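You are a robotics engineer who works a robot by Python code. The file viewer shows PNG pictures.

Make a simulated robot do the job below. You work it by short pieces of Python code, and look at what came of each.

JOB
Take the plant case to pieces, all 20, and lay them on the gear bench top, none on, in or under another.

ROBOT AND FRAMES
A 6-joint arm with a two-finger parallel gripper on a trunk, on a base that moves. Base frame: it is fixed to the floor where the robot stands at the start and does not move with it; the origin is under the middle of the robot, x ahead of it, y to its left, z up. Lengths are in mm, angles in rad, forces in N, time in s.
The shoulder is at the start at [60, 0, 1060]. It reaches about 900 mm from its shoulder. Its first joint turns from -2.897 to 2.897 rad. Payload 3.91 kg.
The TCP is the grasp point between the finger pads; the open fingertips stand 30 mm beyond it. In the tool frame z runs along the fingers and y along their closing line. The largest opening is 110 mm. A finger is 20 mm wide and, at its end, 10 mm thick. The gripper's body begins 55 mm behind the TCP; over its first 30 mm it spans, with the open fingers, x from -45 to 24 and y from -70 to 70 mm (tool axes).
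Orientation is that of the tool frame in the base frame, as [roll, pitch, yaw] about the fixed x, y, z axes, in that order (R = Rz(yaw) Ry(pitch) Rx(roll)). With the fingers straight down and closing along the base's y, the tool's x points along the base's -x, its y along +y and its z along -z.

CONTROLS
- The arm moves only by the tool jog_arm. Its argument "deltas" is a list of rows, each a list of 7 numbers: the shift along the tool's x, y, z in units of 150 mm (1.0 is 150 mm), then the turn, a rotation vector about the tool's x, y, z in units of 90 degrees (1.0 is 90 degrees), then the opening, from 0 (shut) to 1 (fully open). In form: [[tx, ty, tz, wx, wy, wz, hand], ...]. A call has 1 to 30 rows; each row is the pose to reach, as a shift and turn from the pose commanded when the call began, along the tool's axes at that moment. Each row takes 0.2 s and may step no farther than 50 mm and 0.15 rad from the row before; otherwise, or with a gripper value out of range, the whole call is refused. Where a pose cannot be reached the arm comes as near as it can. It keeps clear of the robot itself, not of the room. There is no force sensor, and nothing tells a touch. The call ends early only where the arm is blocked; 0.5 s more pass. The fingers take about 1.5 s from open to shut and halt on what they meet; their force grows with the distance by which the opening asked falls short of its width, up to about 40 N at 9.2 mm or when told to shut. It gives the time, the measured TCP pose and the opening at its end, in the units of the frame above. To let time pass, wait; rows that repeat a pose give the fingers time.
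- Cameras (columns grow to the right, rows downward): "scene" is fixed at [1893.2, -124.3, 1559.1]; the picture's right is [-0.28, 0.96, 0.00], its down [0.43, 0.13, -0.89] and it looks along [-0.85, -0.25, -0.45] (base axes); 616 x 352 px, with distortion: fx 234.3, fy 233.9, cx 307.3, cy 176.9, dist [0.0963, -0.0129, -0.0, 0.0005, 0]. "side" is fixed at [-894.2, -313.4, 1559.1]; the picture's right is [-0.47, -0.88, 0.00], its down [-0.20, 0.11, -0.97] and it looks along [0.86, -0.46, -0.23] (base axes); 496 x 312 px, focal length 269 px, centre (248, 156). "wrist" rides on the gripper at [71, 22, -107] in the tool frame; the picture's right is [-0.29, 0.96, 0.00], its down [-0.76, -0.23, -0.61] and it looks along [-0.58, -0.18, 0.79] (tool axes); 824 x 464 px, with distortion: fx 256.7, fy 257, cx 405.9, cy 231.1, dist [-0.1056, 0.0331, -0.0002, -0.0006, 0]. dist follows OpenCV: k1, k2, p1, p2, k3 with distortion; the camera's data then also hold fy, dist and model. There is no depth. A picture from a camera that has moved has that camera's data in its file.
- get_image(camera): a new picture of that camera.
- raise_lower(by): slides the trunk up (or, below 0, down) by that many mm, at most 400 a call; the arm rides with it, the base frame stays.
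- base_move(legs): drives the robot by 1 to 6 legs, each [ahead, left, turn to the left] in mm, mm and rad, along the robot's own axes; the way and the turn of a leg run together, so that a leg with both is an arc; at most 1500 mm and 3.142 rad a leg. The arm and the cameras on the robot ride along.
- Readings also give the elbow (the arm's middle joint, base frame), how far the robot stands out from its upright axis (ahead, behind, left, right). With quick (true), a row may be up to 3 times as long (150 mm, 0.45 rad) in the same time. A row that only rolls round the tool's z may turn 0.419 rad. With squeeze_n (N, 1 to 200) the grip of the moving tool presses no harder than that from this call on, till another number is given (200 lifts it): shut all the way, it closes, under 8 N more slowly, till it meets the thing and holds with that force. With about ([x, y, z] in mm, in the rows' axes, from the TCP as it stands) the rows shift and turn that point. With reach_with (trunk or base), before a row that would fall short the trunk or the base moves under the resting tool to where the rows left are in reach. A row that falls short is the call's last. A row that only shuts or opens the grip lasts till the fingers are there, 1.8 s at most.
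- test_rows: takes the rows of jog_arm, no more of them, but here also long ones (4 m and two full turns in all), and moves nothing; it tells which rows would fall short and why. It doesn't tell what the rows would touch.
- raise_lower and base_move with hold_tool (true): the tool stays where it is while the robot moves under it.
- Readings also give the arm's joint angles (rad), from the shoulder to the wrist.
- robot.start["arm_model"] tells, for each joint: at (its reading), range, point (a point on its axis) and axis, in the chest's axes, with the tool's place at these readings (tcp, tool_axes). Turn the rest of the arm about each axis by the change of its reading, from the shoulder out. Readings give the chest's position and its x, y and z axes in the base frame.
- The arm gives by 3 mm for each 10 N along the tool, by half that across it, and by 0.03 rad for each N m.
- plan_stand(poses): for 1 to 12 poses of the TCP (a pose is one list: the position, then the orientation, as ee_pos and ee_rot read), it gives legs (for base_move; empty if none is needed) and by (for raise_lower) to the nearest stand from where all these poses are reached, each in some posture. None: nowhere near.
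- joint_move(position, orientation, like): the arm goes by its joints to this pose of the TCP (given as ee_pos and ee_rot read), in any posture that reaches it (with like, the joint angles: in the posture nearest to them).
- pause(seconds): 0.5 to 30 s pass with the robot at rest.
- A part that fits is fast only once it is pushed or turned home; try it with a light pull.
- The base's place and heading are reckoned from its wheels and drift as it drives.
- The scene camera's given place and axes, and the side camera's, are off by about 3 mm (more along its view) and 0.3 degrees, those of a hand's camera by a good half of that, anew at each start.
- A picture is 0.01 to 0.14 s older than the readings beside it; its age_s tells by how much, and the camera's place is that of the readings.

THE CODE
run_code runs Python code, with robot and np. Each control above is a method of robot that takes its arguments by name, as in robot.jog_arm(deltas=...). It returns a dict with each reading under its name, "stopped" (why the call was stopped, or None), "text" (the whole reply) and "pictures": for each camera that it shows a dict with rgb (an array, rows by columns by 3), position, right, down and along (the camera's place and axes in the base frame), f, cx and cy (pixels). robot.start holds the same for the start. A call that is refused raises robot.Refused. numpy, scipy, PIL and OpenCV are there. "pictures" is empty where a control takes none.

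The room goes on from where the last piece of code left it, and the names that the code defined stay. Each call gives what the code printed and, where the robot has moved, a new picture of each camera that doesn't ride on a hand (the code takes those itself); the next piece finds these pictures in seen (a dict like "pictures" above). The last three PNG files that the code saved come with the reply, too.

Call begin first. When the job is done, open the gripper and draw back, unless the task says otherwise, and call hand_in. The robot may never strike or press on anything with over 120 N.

Request:
begin()

```text
The code runs in /workdir/runs/start0.
time_s: 0.0
ee_pos: [239.2, -318.3, 1185.4]
ee_rot: [3.141, 0.0, 3.14]
width: 110.0
joint angles: [1.056, 0.161, 0.0, 1.419, 0.0, 1.56, -1.056]
elbow: [73.9, -23.5, 1423.5]
trunk travel left (down, up): [-500.0, 90.0]
robot x, y, heading: [4.2, -1.2, -0.004]
stands out: [296.0, 296.0, 296.0, 387.0]
chest position: [0.9, -0.6, 1059.7]
chest axes: [[1.0, 0.0, 0.0], [0.0, 1.0, 0.0001], [0.0, -0.0001, 1.0]]
at 0 s; pictures: scene, side
```

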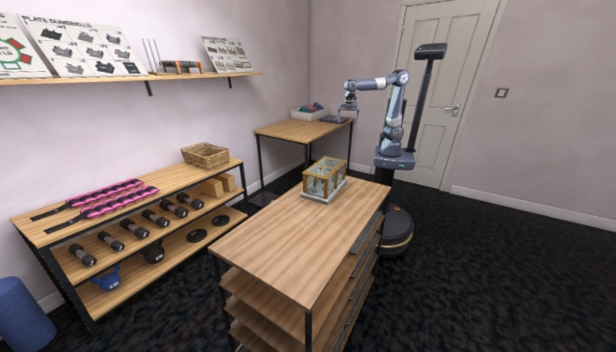

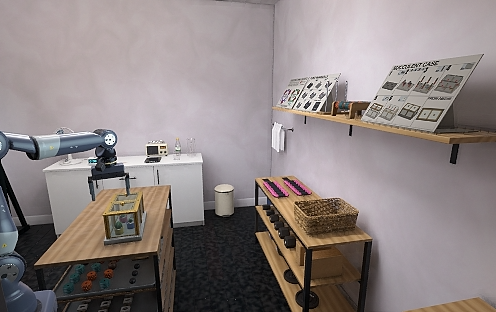

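```python
import pprint
from PIL import Image
s=robot.start
for k,v in s.items():
    if k not in('pictures',): print(k, v)
for k,v in s['pictures'].items():
    print(k,{a:(b if a!='rgb' else b.shape) for a,b in v.items()})
r=robot.get_image(camera='wrist')
print(r.keys()); print(r['text'])
p=r['pictures']['wrist']
print({a:(b if a!='rgb' else b.shape) for a,b in p.items()})
Image.fromarray(p['rgb']).resize((1648,928),Image.LANCZOS).save('w.png')
Image.fromarray(s['pictures']['side']['rgb']).crop((340,40,496,150)).resize((1248,880),Image.LANCZOS).save('a.png')
Image.fromarray(s['pictures']['scene']['rgb']).crop((270,130,390,220)).resize((1200,900),Image.LANCZOS).save('b.png')
```

```text
stopped None
text time_s: 0.0
ee_pos: [239.2, -318.3, 1185.4]
ee_rot: [3.141, 0.0, 3.14]
width: 110.0
joint angles: [1.056, 0.161, 0.0, 1.419, 0.0, 1.56, -1.056]
elbow: [73.9, -23.5, 1423.5]
trunk travel left (down, up): [-500.0, 90.0]
robot x, y, heading: [4.2, -1.2, -0.004]
stands out: [296.0, 296.0, 296.0, 387.0]
chest position: [0.9, -0.6, 1059.7]
chest axes: [[1.0, 0.0, 0.0], [0.0, 1.0, 0.0001], [0.0, -0.0001, 1.0]]
time_s 0.0
ee_pos [239.2, -318.3, 1185.4]
ee_rot [3.141, 0.0, 3.14]
width 110.0
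joint angles [1.056, 0.161, 0.0, 1.419, 0.0, 1.56, -1.056]
elbow [73.9, -23.5, 1423.5]
trunk travel left (down, up) [-500.0, 90.0]
robot x, y, heading [4.2, -1.2, -0.004]
stands out [296.0, 296.0, 296.0, 387.0]
chest position [0.9, -0.6, 1059.7]
chest axes [[1.0, 0.0, 0.0], [0.0, 1.0, 0.0001], [0.0, -0.0001, 1.0]]
arm_model {'at': [1.05627, 0.16109, 0.0, 1.4193, 0.0, 1.56102, -1.05645], 'range': [[-2.86234, 2.86234], [-1.46608, 2.05949], [0.0, 0.0], [0.03491, 2.6529], [-2.86234, 2.86234], [-2.00713, 2.00713], [-3.00197, 3.00197]], 'point': [[60.0, 0.1, -165.5], [60.0, 0.1, 0.2], [68.6, -15.1, 107.9], [74.1, -24.9, 364.3], [126.9, -118.3, 333.2], [239.3, -317.2, 331.0], [239.3, -317.2, 261.0]], 'axis': [[0.0, -0.0001, -1.0], [0.8706, 0.4921, 0.0], [0.0, 0.0, 0.0], [0.8706, 0.4921, 0.0], [0.492, -0.8705, -0.0096], [0.8706, 0.4921, -0.0001], [0.0, -0.0002, -1.0]], 'slides': [False, False, False, False, False, False, False], 'tcp': [239.3, -317.2, 126.0], 'tool_axes': [[-1.0, 0.0, 0.0], [0.0, 1.0, -0.0002], [0.0, -0.0002, -1.0]]}
scene {'position': array([1893.2, -124.3, 1559.1]), 'right': array([-0.2839,  0.9588,  0.    ]), 'down': array([ 0.434 ,  0.1285, -0.8917]), 'along': array([-0.855 , -0.2532, -0.4526]), 'f': 234.3, 'cx': 307.3, 'cy': 176.9, 'fy': 233.9, 'dist': array([ 0.0963, -0.0129, -0.    ,  0.0005,  0.    ]), 'model': 'radial', 'age_s': 0.031, 'rgb': (352, 616, 3)}
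wrist {'position': array([ 169.9, -297.6, 1291.9]), 'right': array([2.902e-01, 9.570e-01, 6.000e-04]), 'down': array([ 0.7594, -0.2307,  0.6083]), 'along': array([ 0.5823, -0.176 , -0.7937]), 'f': 256.7, 'cx': 405.9, 'cy': 231.1, 'fy': 257.0, 'dist': array([-0.1056,  0.0331, -0.0002, -0.0006,  0.    ]), 'model': 'radial', 'age_s': 0.046, 'rgb': (464, 824, 3)}
side {'position': array([-894.2, -313.4, 1559.1]), 'right': array([-0.4749, -0.88  ,  0.    ]), 'down': array([-0.2018,  0.1089, -0.9733]), 'along': array([ 0.8566, -0.4623, -0.2293]), 'f': 269.3, 'cx': 248.0, 'cy': 156.0, 'age_s': 0.032, 'rgb': (312, 496, 3)}
dict_keys(['stopped', 'text', 'taken', 'pictures'])
taken
{'position': array([ 169.9, -297.6, 1291.9]), 'right': array([2.902e-01, 9.570e-01, 6.000e-04]), 'down': array([ 0.7594, -0.2307,  0.6083]), 'along': array([ 0.5823, -0.176 , -0.7937]), 'f': 256.7, 'cx': 405.9, 'cy': 231.1, 'fy': 257.0, 'dist': array([-0.1056,  0.0331, -0.0002, -0.0006,  0.    ]), 'model': 'radial', 'age_s': 0.046, 'rgb': (464, 824, 3)}
at 0 s; pictures: w.png, a.png, b.png
```

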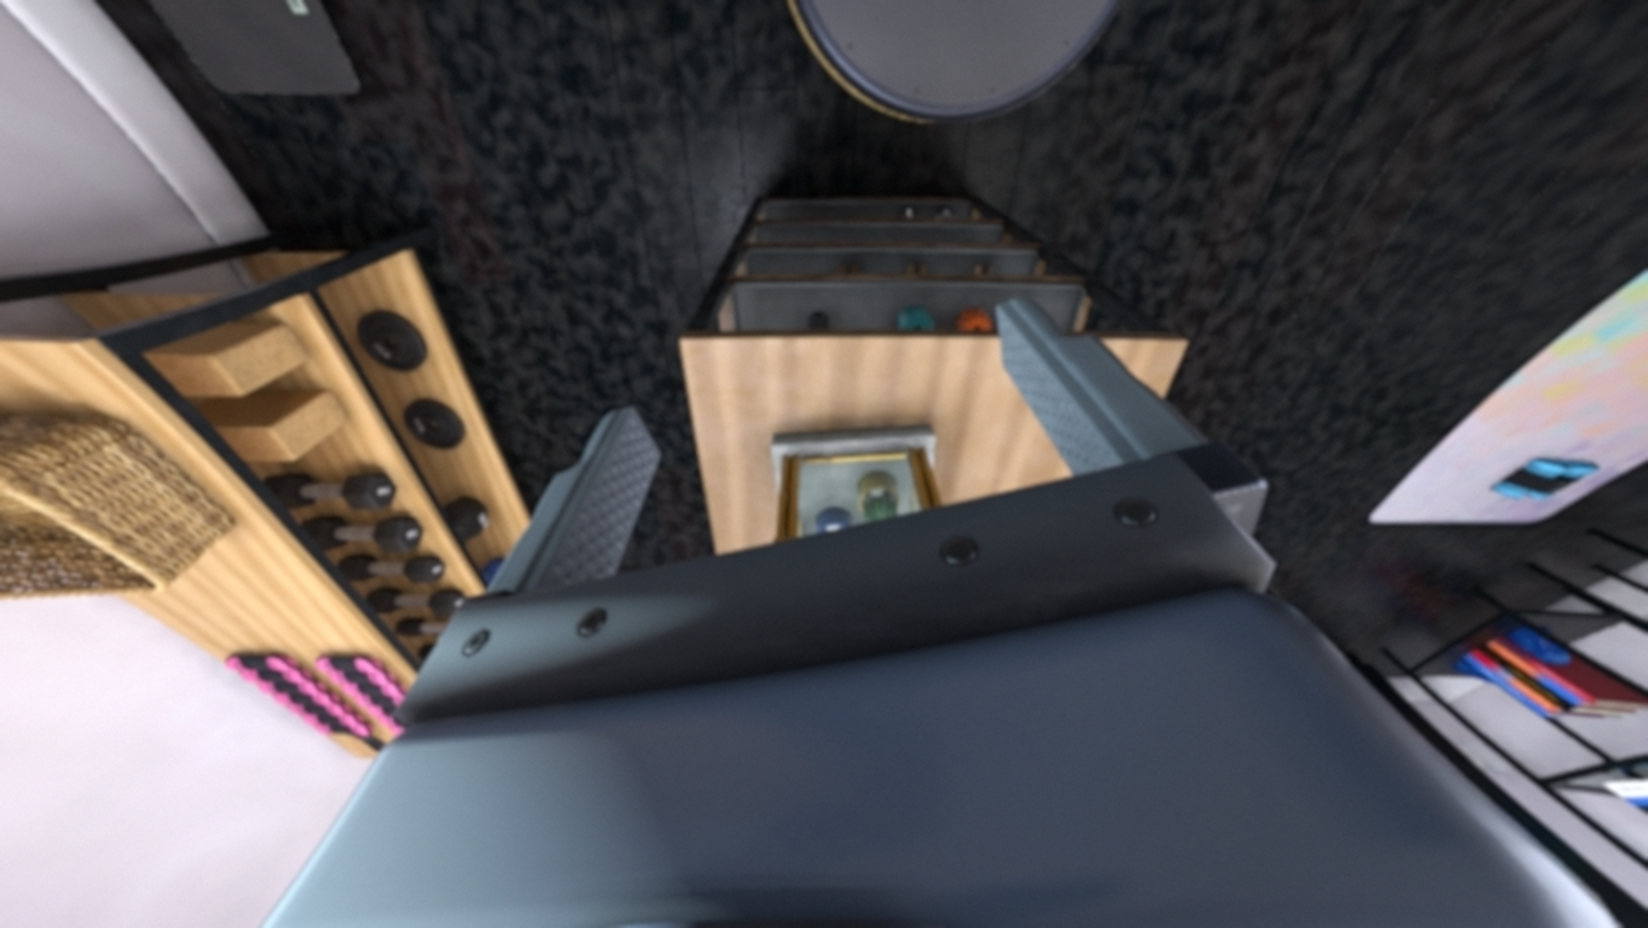

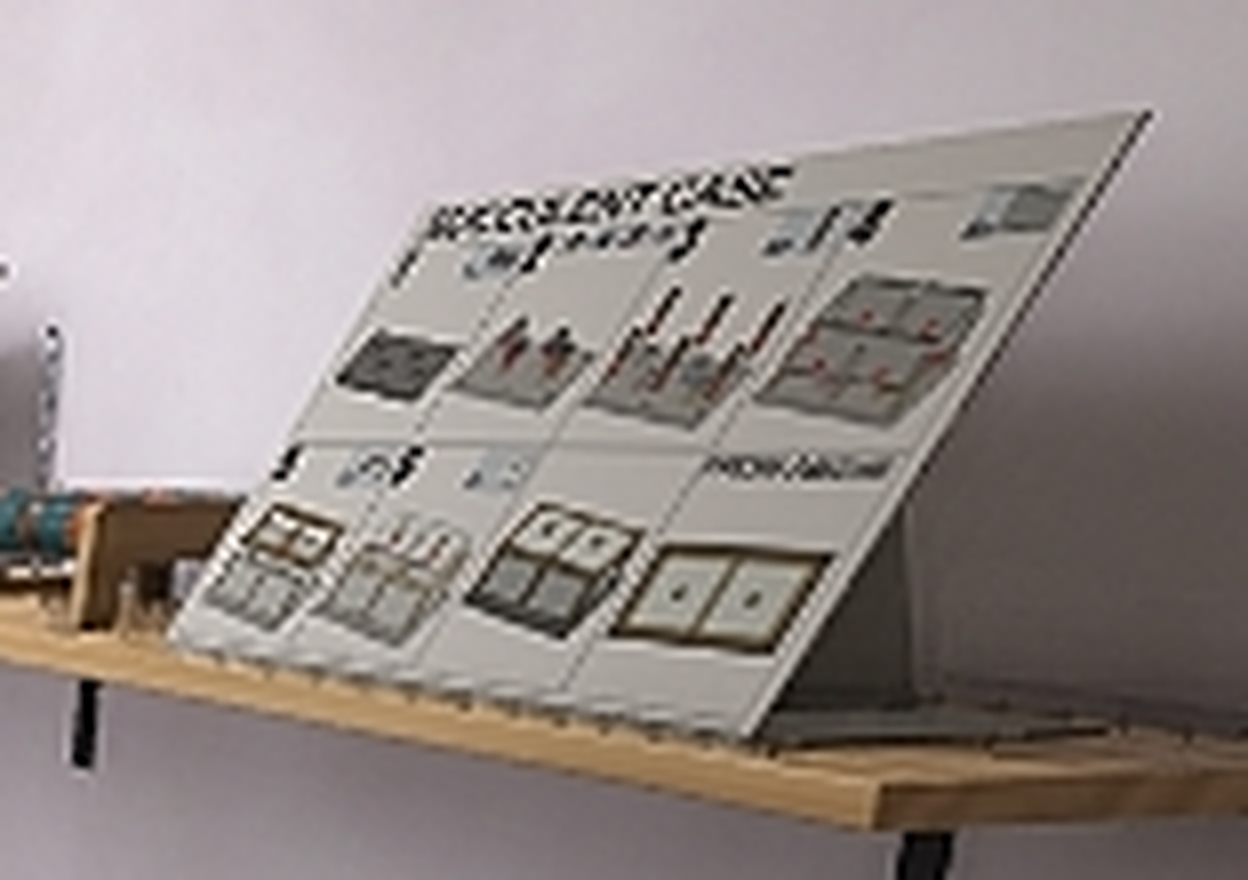

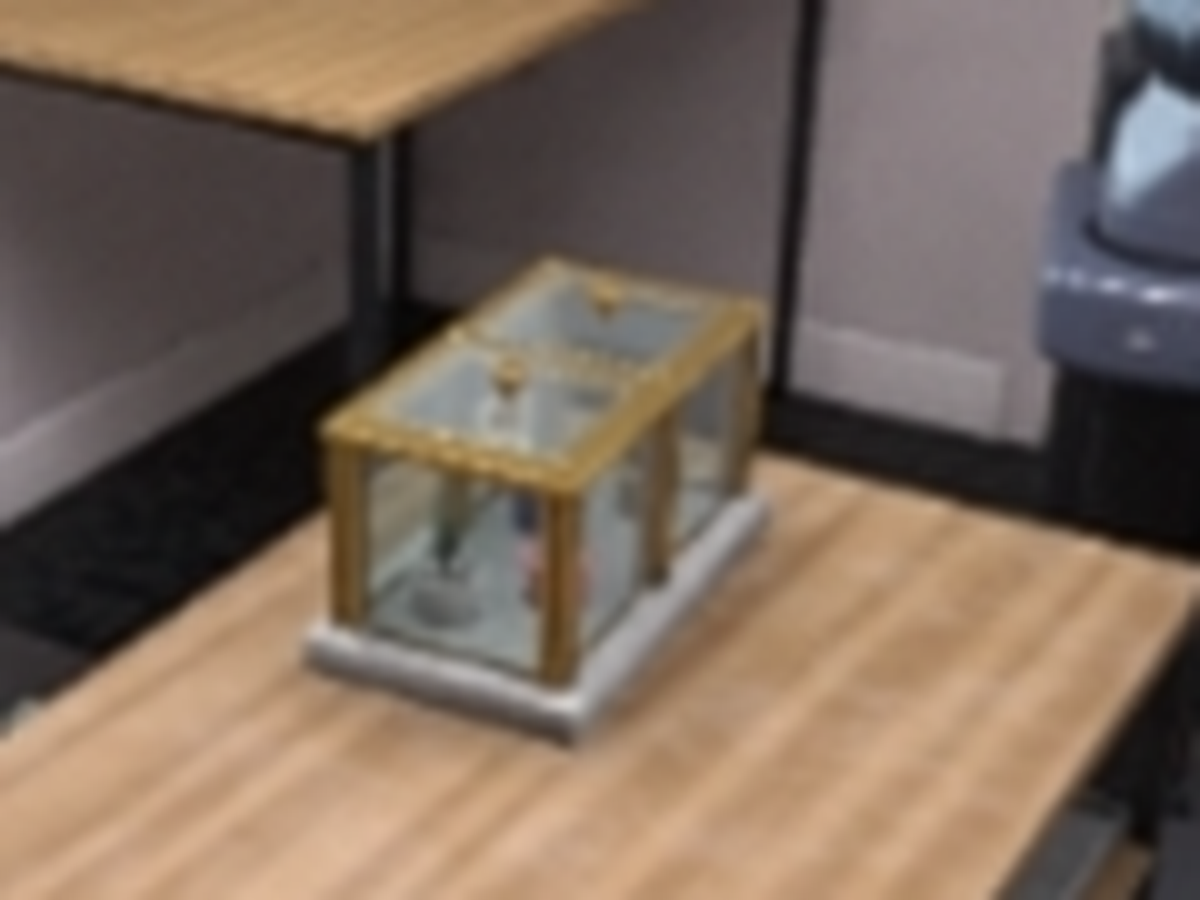

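```python
import cv2
from scipy.spatial.transform import Rotation as Ro
from PIL import ImageDraw
np.set_printoptions(precision=1,suppress=True,linewidth=150)
def K(p): return np.array([[p['f'],0,p['cx']],[0,p.get('fy',p['f']),p['cy']],[0,0,1.]])
def D(p): return np.array(p.get('dist',np.zeros(5)),float)
def RC(p):
    M=np.array([p['right'],p['down'],p['along']],float)
    U,_,V=np.linalg.svd(M); return U@V
def ray(p,uv):
    uv=np.array(uv,float).reshape(-1,1,2)
    n=cv2.undistortPointsIter(uv,K(p),D(p),None,None,(3,100,1e-9)).reshape(-1,2)
    d=np.c_[n,np.ones(len(n))]@RC(p)
    return d/np.linalg.norm(d,axis=1)[:,None]
def proj(p,P):
    P=np.array(P,float).reshape(-1,3)
    c=(P-p['position'])@RC(p).T
    return cv2.projectPoints(c,np.zeros(3),np.zeros(3),K(p),D(p))[0].reshape(-1,2)
def onz(p,uv,z):
    d=ray(p,uv); o=np.array(p['position'])
    return o+d*((z-o[2])/d[:,2])[:,None]
def tri(obs):
    A=np.zeros((3,3));b=np.zeros(3)
    for p,uv in obs:
        d=ray(p,uv)[0];M=np.eye(3)-np.outer(d,d);A+=M;b+=M@p['position']
    X=np.linalg.solve(A,b)
    return X,[np.round(proj(p,X)[0]-uv,1) for p,uv in obs]
def crop(p,box,s,name,grid=True):
    im=Image.fromarray(p['rgb']).crop(box); im=im.resize((im.width*s,im.height*s),Image.BICUBIC)
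    if grid:
        d=ImageDraw.Draw(im); st=10 if s>=6 else 20 if s>=3 else 50
        for x in range((box[0]//st+1)*st,box[2],st):
            X=(x-box[0]+.5)*s; d.line([X,0,X,8],fill='yellow'); d.text((X+2,8),str(x),fill='yellow')
        for y in range((box[1]//st+1)*st,box[3],st):
            Y=(y-box[1]+.5)*s; d.line([0,Y,8,Y],fill='yellow'); d.text((10,Y-5),str(y),fill='yellow')
    im.save(name); return im
S0=robot.start['pictures']
crop(S0['scene'],(200,140,410,330),6,'a.png')
crop(S0['side'],(20,170,190,300),7,'b.png')
W0=p
```

```text
at 0 s; pictures: a.png, b.png
```

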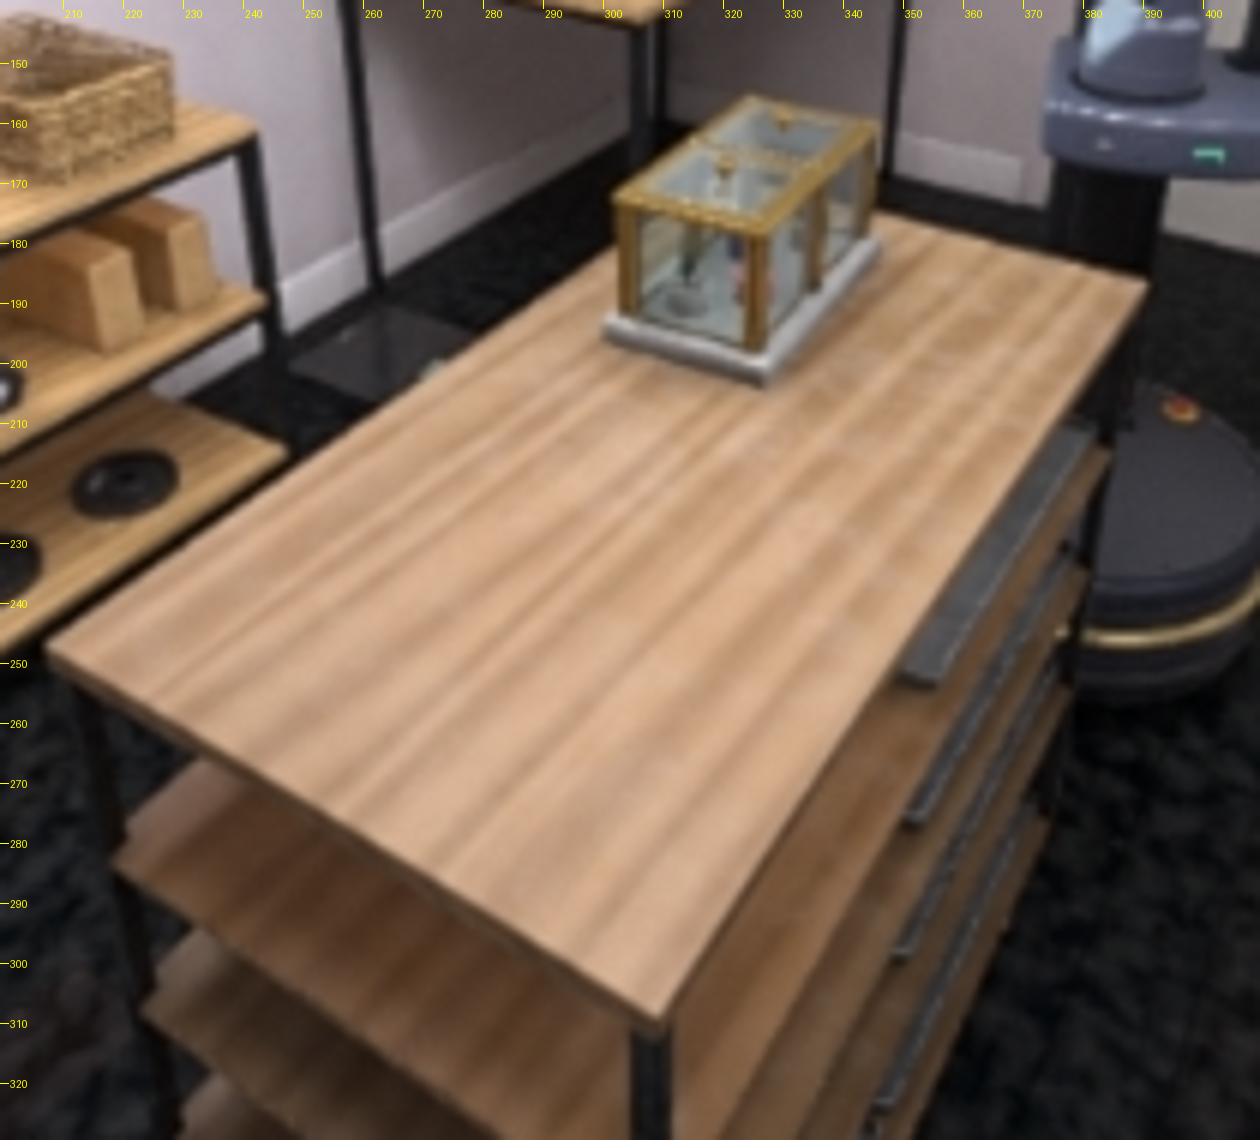

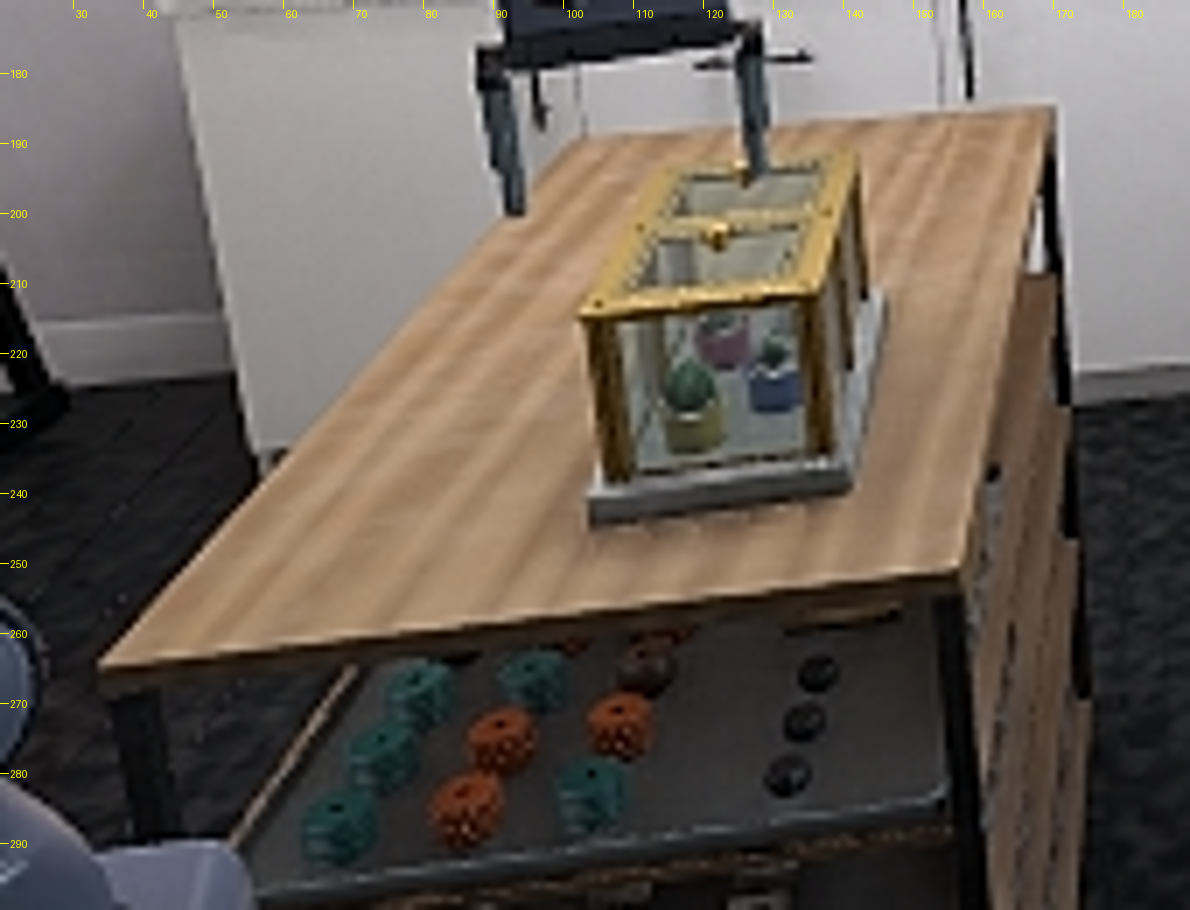

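```python
sc,sd=S0['scene'],S0['side']
def c6(x,y): return (200+x/6-.5,140+y/6-.5)
def c7(x,y): return (20+x/7-.5,170+y/7-.5)
print('near-left',tri([(sc,c6(1148,285)),(sd,c7(100,663)),(W0,(1188/2,339/2))]))
print('near-right',tri([(sd,c7(962,567)),(W0,(681/2,338/2))]))
print('far-left',tri([(sc,c6(660,1020)),(sd,c7(582,138))]))
print('far-right',tri([(sc,c6(46,647)),(sd,c7(1055,106))]))
print('knob near',tri([(sc,c6(785,113)),(sd,c7(716,230))]))
print('knob far',tri([(sc,c6(725,163)),(sd,c7(742,168))]))
print('top near-left',tri([(sc,c6(879,121)),(sd,c7(580,314))]))
print('top near-right',tri([(sc,c6(752,94)),(sd,c7(830,290))]))
print('top far-left',tri([(sc,c6(765,224)),(sd,c7(662,165))]))
print('top far-right',tri([(sc,c6(612,194)),(sd,c7(858,150))]))
```

```text
near-left (array([477.5,  16.1, 819. ]), [array([ 0.8, -0.1]), array([1.6, 0.1]), array([0.6, 0.2])])
near-right (array([ 330. , -478.6,  821.5]), [array([ 0.3, -0.2]), array([ 0.8, -0.5])])
far-left (array([1409.1, -259.2,  819.7]), [array([0.3, 0.1]), array([ 0.2, -0. ])])
far-right (array([1267.4, -753.6,  821.9]), [array([0.8, 0.6]), array([ 0.4, -0.4])])
knob near (array([ 567.3, -362.9, 1005.6]), [array([1. , 0.3]), array([ 1.2, -0.5])])
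knob far (array([ 703.1, -392. , 1003.7]), [array([1.2, 0.5]), array([ 1.3, -0.6])])
top near-left (array([ 506.5, -272.2,  983.6]), [array([1.2, 0.2]), array([ 1.7, -0.5])])
top near-right (array([ 466.6, -423.9,  982.8]), [array([0.2, 0.1]), array([ 0.3, -0.2])])
top far-left (array([ 785.7, -335.2,  987.8]), [array([1.2, 0.4]), array([ 1.2, -0.5])])
top far-right (array([ 761.6, -486.3,  984. ]), [array([1.2, 0.7]), array([ 1.2, -0.8])])
at 0 s; pictures: none, as the robot has not moved
```

```python
crop(sc,(130,10,370,180),5,'a.png')
crop(sd,(330,40,496,312),4,'b.png')
```

```text
at 0 s; pictures: a.png, b.png
```

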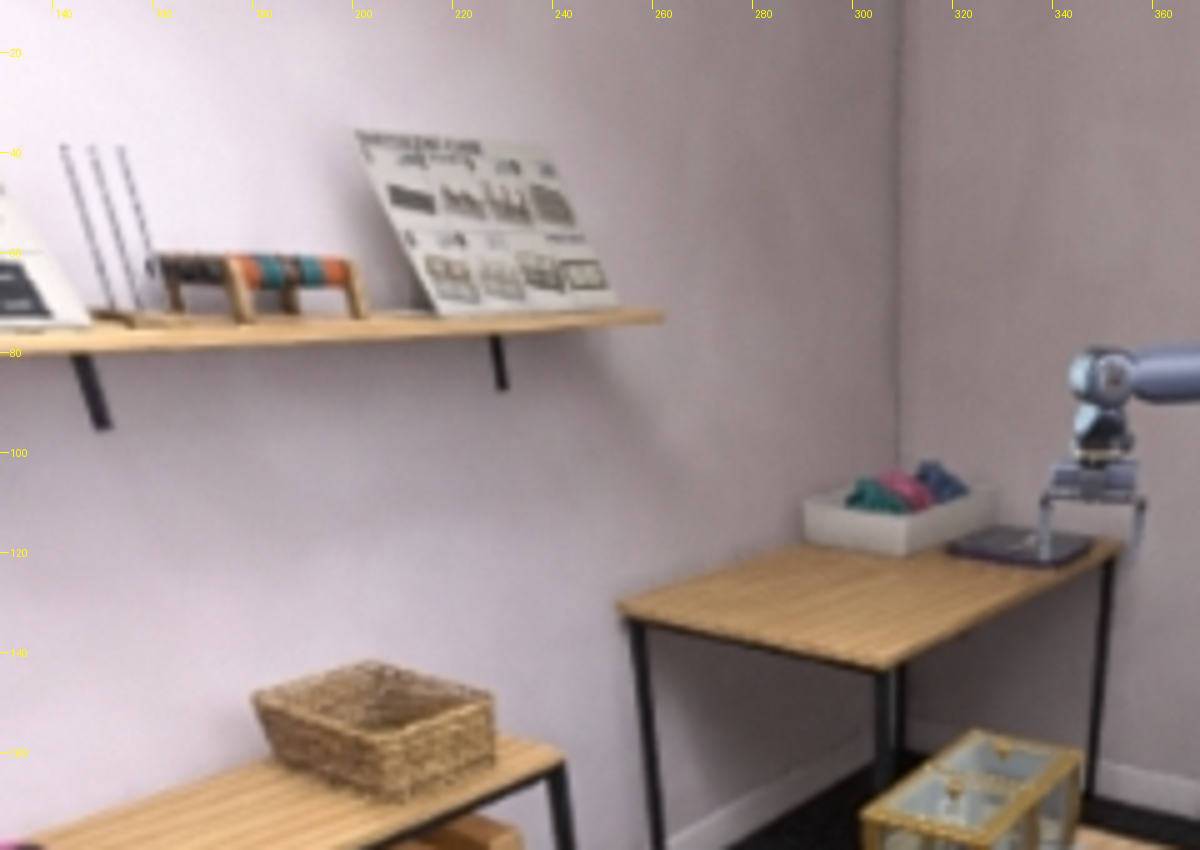

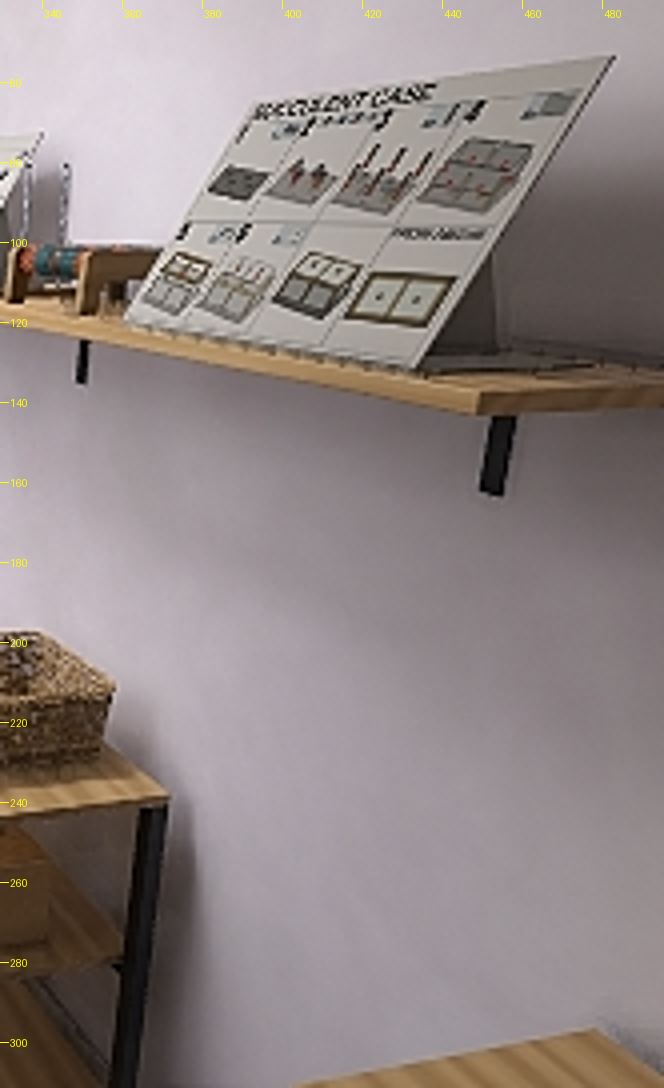

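```python
def c5(x,y): return (130+x/5-.5,10+y/5-.5)
def c4(x,y): return (330+x/4-.5,40+y/4-.5)
print(tri([(sc,c5(354,130)),(sd,c4(250,103))]))
print(tri([(sc,c5(440,315)),(sd,c4(124,320))]))
print(tri([(sc,c5(620,305)),(sd,c4(415,372))]))
print(tri([(sc,c5(550,143)),(sd,c4(612,56))]))
print('shelf corner',tri([(sc,c5(664,314)),(sd,c4(477,395))]))
print('desk corner',tri([(sc,c5(617,605)),(sd,c4(594,1030))]))
X=tri([(sc,c5(617,605)),(sd,c4(594,1030))])[0]
print(onz(sc,[c5(885,668),c5(1120,542)],X[2]))
print('rack',tri([(sc,c5(563,752)),(sd,c4(168,795))]))

CAM_T=np.array([71,22,-107.])
def Rof(r): return Ro.from_euler('xyz',r['ee_rot']).as_matrix()
def eul(R): return Ro.from_matrix(R).as_euler('xyz').tolist()
R0=Rof(robot.start)
CAM_R=RC(W0)@R0   # rows: right,down,along in tool axes
print(np.round(CAM_R,3).tolist(), R0.T@(W0['position']-np.array(robot.start['ee_pos'])))
import inspect
print([m for m in dir(robot) if not m.startswith('_')])
```

```text
(array([  -19.8, -1577.8,  1684.3]), [array([-0.1, -0.5]), array([-0.1,  0.8])])
(array([   27.9, -1449.5,  1427.9]), [array([-0., -0.]), array([-0. ,  0.1])])
(array([ -375. , -1335.3,  1426.1]), [array([0.1, 0.5]), array([ 0.2, -1.1])])
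(array([ -421.5, -1468.3,  1688.6]), [array([0. , 0.2]), array([ 0.1, -0.4])])
shelf corner (array([ -450. , -1282.3,  1414.7]), [array([-0.1, -0.3]), array([-0.2,  0.7])])
desk corner (array([ -536.3, -1511.7,   791.2]), [array([-0.1, -0.2]), array([-0.2,  0.5])])
[[ -279.2  -776.    791.2]
 [-1510.6  -452.    791.2]]
rack (array([  -58.4, -1454.3,   711.7]), [array([-6.2, -8.9]), array([-9.8, 17.4])])
[[-0.289, 0.957, -0.0], [-0.76, -0.229, -0.608], [-0.583, -0.176, 0.794]] [  69.3   20.7 -106.5]
['Refused', 'start']
at 0 s; pictures: none, as the robot has not moved
```

```python
ST={'p':np.array(robot.start['ee_pos'],float),'R':R0.copy(),'g':1.0,'r':robot.start}
def sync(r,a=1.0):
    ST['r']=r
    p=np.array(r['ee_pos'],float);R=Rof(r)
    ST['p']=ST['p']+a*(p-ST['p'])
    ST['R']=Ro.from_rotvec(a*Ro.from_matrix(R@ST['R'].T).as_rotvec()).as_matrix()@ST['R']
def mkrows(wps,step,astep):
    # wps: list of (p,R,g); straight lines between them
    out=[];p0,Ra,g0=ST['p'],ST['R'],ST['g']
    for p1,Rb,g in wps:
        p1=np.array(p1,float)
        w=Ro.from_matrix(Rb@Ra.T).as_rotvec()
        n=max(1,int(np.ceil(np.linalg.norm(p1-p0)/step-1e-6)),int(np.ceil(np.linalg.norm(w)/astep-1e-6)))
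        for i in range(1,n+1):
            t=i/n; out.append((p0+t*(p1-p0),Ro.from_rotvec(t*w).as_matrix()@Ra,g))
        p0,Ra=p1,Rb
    return out
def todeltas(ps):
    return [list(map(float,np.r_[ST['R'].T@(p-ST['p'])/150,Ro.from_matrix(ST['R'].T@R).as_rotvec()/(np.pi/2),g])) for p,R,g in ps]
def rep(r,tag=''):
    e=np.array(r['ee_pos'])-ST['p']; w=Ro.from_matrix(Rof(r)@ST['R'].T).as_rotvec()
    print(tag,'pos',r['ee_pos'],'err',e,'rerr(mrad)',w*1000,'w',r['width'],'q',np.round(np.array(r['joint angles'])[[0,1,3,4,5,6]],2).tolist(),'STOP '+str(r['stopped']) if r['stopped'] else '')
class Stop(Exception): pass
def run(ps,blend=0.3,quiet=False,**kw):
    while ps:
        n=min(30,len(ps))
        while n>1 and np.linalg.norm(Ro.from_matrix(ST['R'].T@ps[n-1][1]).as_rotvec())>2.9: n-=1
        ch,ps=ps[:n],ps[n:]
        r=robot.jog_arm(deltas=todeltas(ch),**kw)
        ST['p'],ST['R'],ST['g']=ch[-1]; ST['r']=r
        if r['stopped'] or np.linalg.norm(np.array(r['ee_pos'])-ST['p'])>25:
            rep(r,'!!'); print(r['text']); sync(r); raise Stop(r['stopped'])
    if not quiet: rep(r)
    if blend: sync(r,blend)
    return r
def go(p=None,R=None,g=None,step=35,astep=0.12,**kw):
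    p=ST['p'] if p is None else p; R=ST['R'] if R is None else R; g=ST['g'] if g is None else g
    return run(mkrows([(p,R,g)],step,astep),**kw)
def rel(d,**kw): return go(ST['p']+np.array(d,float),**kw)
def test(wps):
    ps=mkrows([(p,R,ST['g']) for p,R in wps],150,0.45)
    r=robot.test_rows(deltas=todeltas(ps)); print(r['text']); return r
def Rz(a): return Ro.from_rotvec([0,0,a]).as_matrix()
def rot(ax,a): ax=np.array(ax,float); return Ro.from_rotvec(ax/np.linalg.norm(ax)*a).as_matrix()
def down(yaw,tilt=0):
    # tool x (camera side) points to azimuth yaw; tilt>0 swings the fingers toward the camera side
    R=np.array([[1,0,0],[0,-1,0],[0,0,-1.]])
    return Rz(yaw)@R@rot([0,1,0],tilt)
PICS={}
def shot(name=None,box=None,s=2,fn='w.png',grid=True):
    p=robot.get_image(camera='wrist')['pictures']['wrist']
    p['ee']=(np.array(ST['r']['ee_pos']),Rof(ST['r']))
    if name: PICS[name]=p
    if fn: crop(p,box or (0,0,824,464),s,fn,grid)
    return p
PICS['w0']=W0
print(np.round(down(np.pi),2))
r=test([([600,-370,1130],down(np.pi-0.22))])
```

```text
[[-1.  0.  0.]
 [ 0.  1.  0.]
 [ 0.  0. -1.]]
would fall short: row 3 (row 3: joint 3 at its end (1 is at the shoulder); short by 12.0 mm and 0.0 rad; the last pose is in reach with the trunk moved by 50.0 mm; with reach_with the robot looks for a place from which the rows are in reach)
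at 0 s; pictures: scene, side
```

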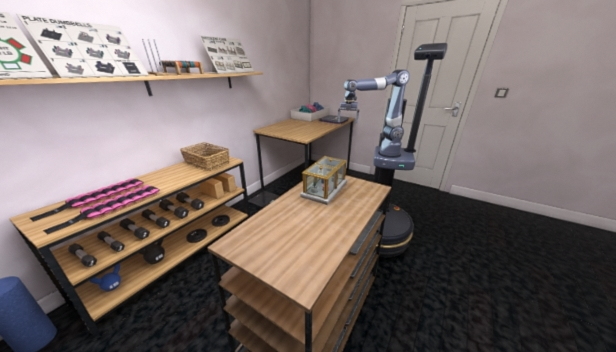

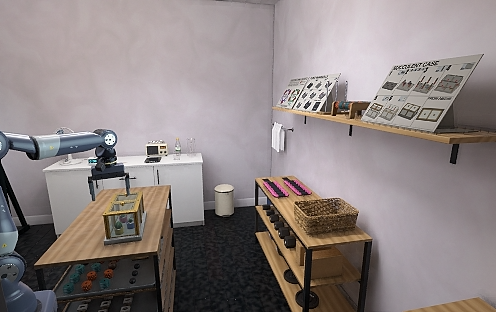

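```python
go([490,-350,1110],down(np.pi-0.0,-0.2))
shot('a1',fn='a.png')
go([590,-380,1090],down(np.pi-0.0,-0.1))
shot('a2',fn='b.png')
```

```text
pos [490.5, -348.9, 1110.4] err [0.5 1.1 0.4] rerr(mrad) [ 2.5  5.  -1.1] w 110.0 q [0.73, 0.63, 1.03, 0.13, 1.34, -0.75] 
 pos [590.3, -379.2, 1090.0] err [0.3 0.8 0. ] rerr(mrad) [-1.6  2.   0.4] w 110.0 q [0.64, 1.03, 0.39, 0.06, 1.64, -0.63]
at 4 s; pictures: scene, side, a.png, b.png
```

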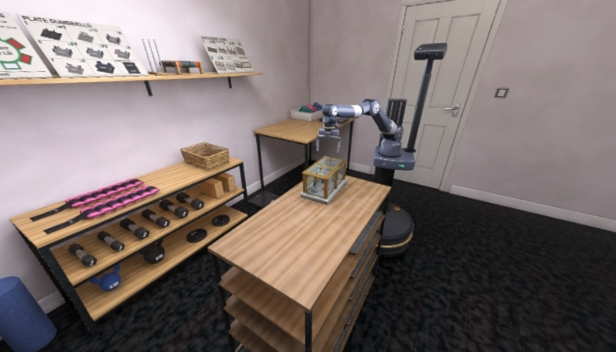

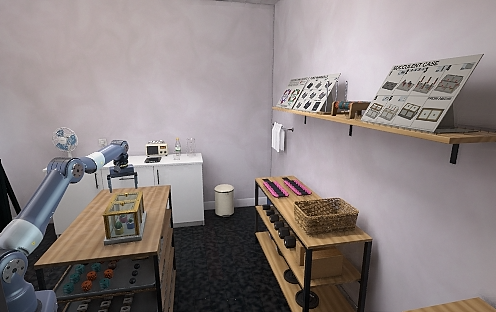

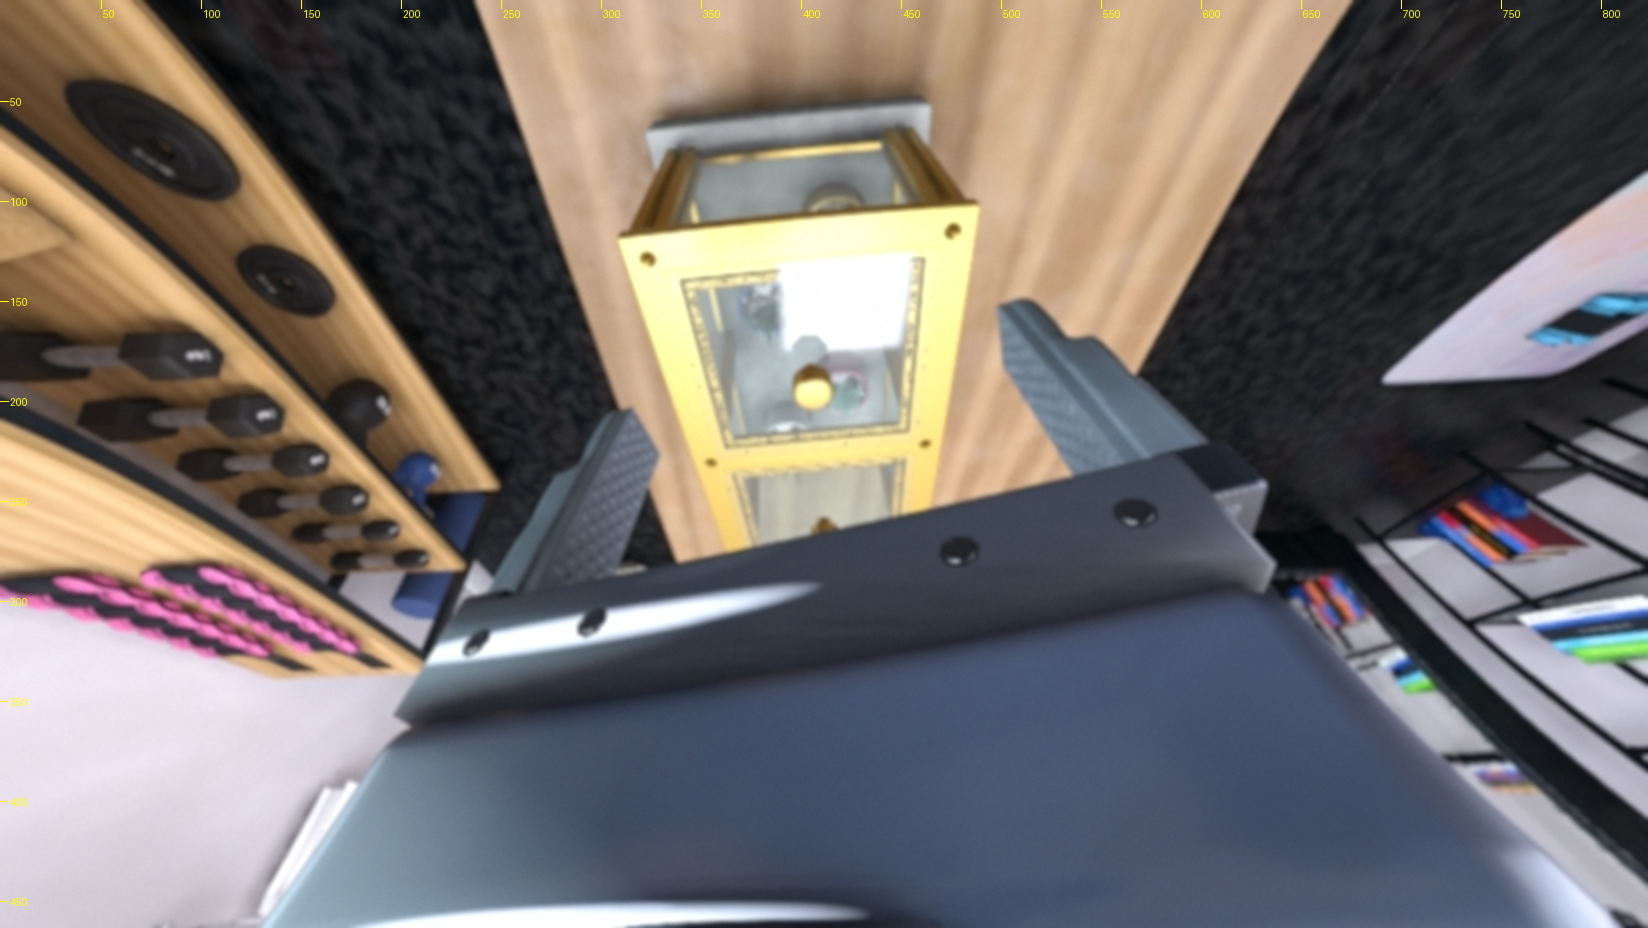

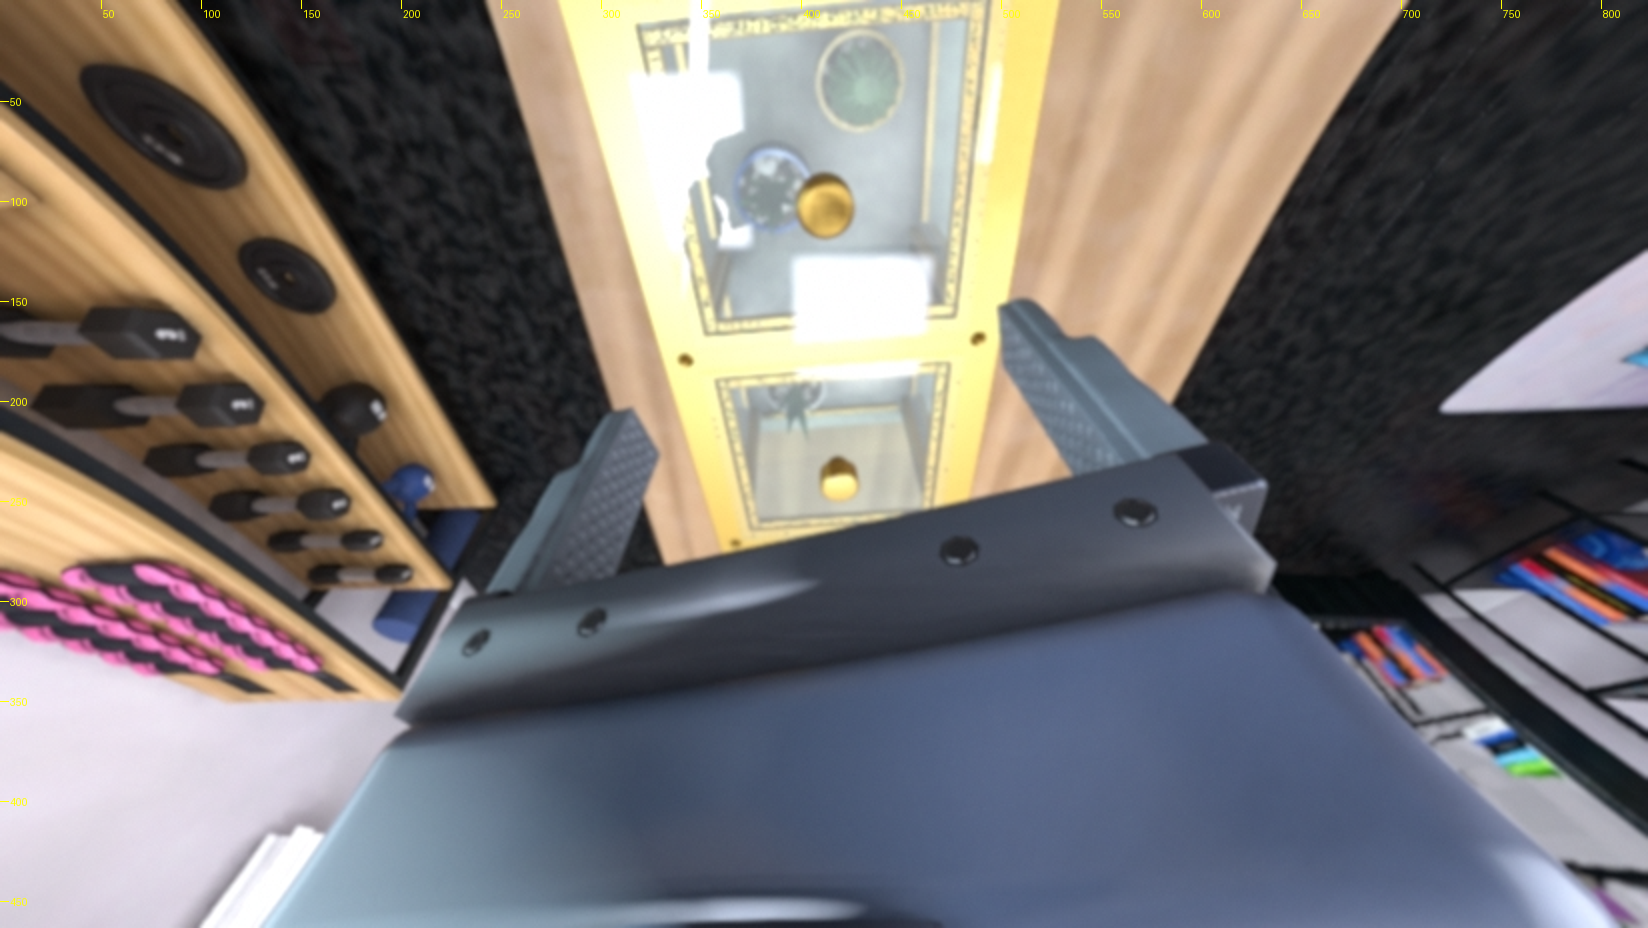

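```python
def lookpose(T,dist,az,el,off=0.40):
    d=np.array([np.cos(el)*np.cos(az),np.cos(el)*np.sin(az),np.sin(el)])
    R=down(az,-(np.pi/2-el)+off)
    C=np.array(T,float)+dist*d
    return C-R@np.array([71,0,-107.]),R
go([490,-330,1110],down(np.pi,-0.2))
p,R=lookpose([480,-350,910],230,np.pi-0.2,0.45); print(p)
test([([380,-320,1100],R),(p,R)])
p2,R2=lookpose([620,-300,910],250,np.pi/2+0.1,0.45); print(p2)
test([([540,-150,1100],R2),(p2,R2)])
```

```text
pos [489.2, -328.3, 1111.3] err [-0.8  1.7  1.3] rerr(mrad) [ 3.5 -2.  -0.9] w 110.0 q [0.7, 0.59, 1.09, 0.14, 1.31, -0.73] 
[ 398.5 -333.5  976.5]
every row is in reach
[ 609.9 -199.4  985.2]
every row is in reach
at 5 s; pictures: scene, side
```

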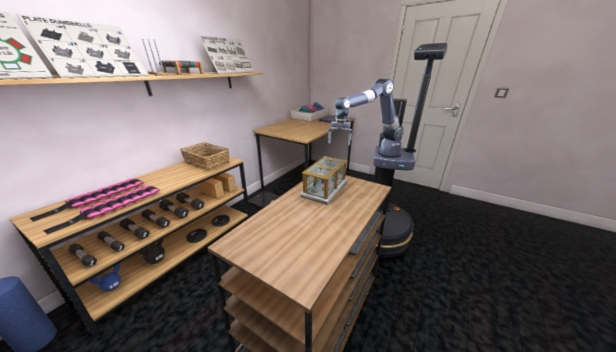

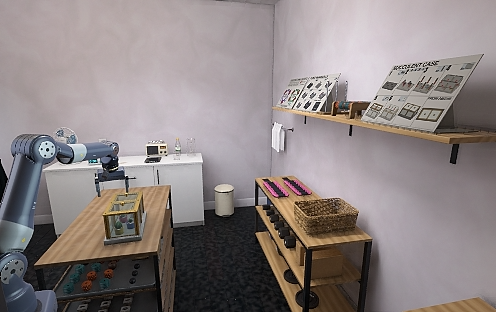

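```python
go([380,-320,1100],R); go(p,R)
shot('a3',box=(200,0,620,290),s=4,fn='a.png')
go([380,-300,1100],R); go([540,-150,1100],R2); go(p2,R2)
shot('a4',box=(150,0,700,290),s=3,fn='b.png')
```

```text
pos [381.3, -319.6, 1099.9] err [ 1.3  0.4 -0.1] rerr(mrad) [-1.6 -1.9  3.4] w 110.0 q [1.0, 0.23, 1.77, 0.77, 0.75, -1.28] 
 pos [397.9, -334.1, 974.0] err [-0.6 -0.6 -2.5] rerr(mrad) [-1.6 -1.9  3.4] w 110.0 q [0.98, 0.52, 1.85, 1.18, 0.53, -1.77] 
 pos [379.5, -299.2, 1099.3] err [-0.5  0.8 -0.7] rerr(mrad) [-1.6 -1.9  3.4] w 110.0 q [0.97, 0.19, 1.82, 0.76, 0.73, -1.25] 
 pos [540.8, -150.7, 1102.0] err [ 0.8 -0.7  2. ] rerr(mrad) [-3.5  3.1  3.2] w 110.0 q [0.04, 0.53, 1.36, -0.77, 1.25, 1.69] 
 pos [609.5, -200.8, 985.1] err [-0.4 -1.4 -0.1] rerr(mrad) [-2.  -2.2 -1.1] w 110.0 q [0.12, 0.86, 1.2, -0.82, 1.07, 1.76]
at 15 s; pictures: scene, side, a.png, b.png
```

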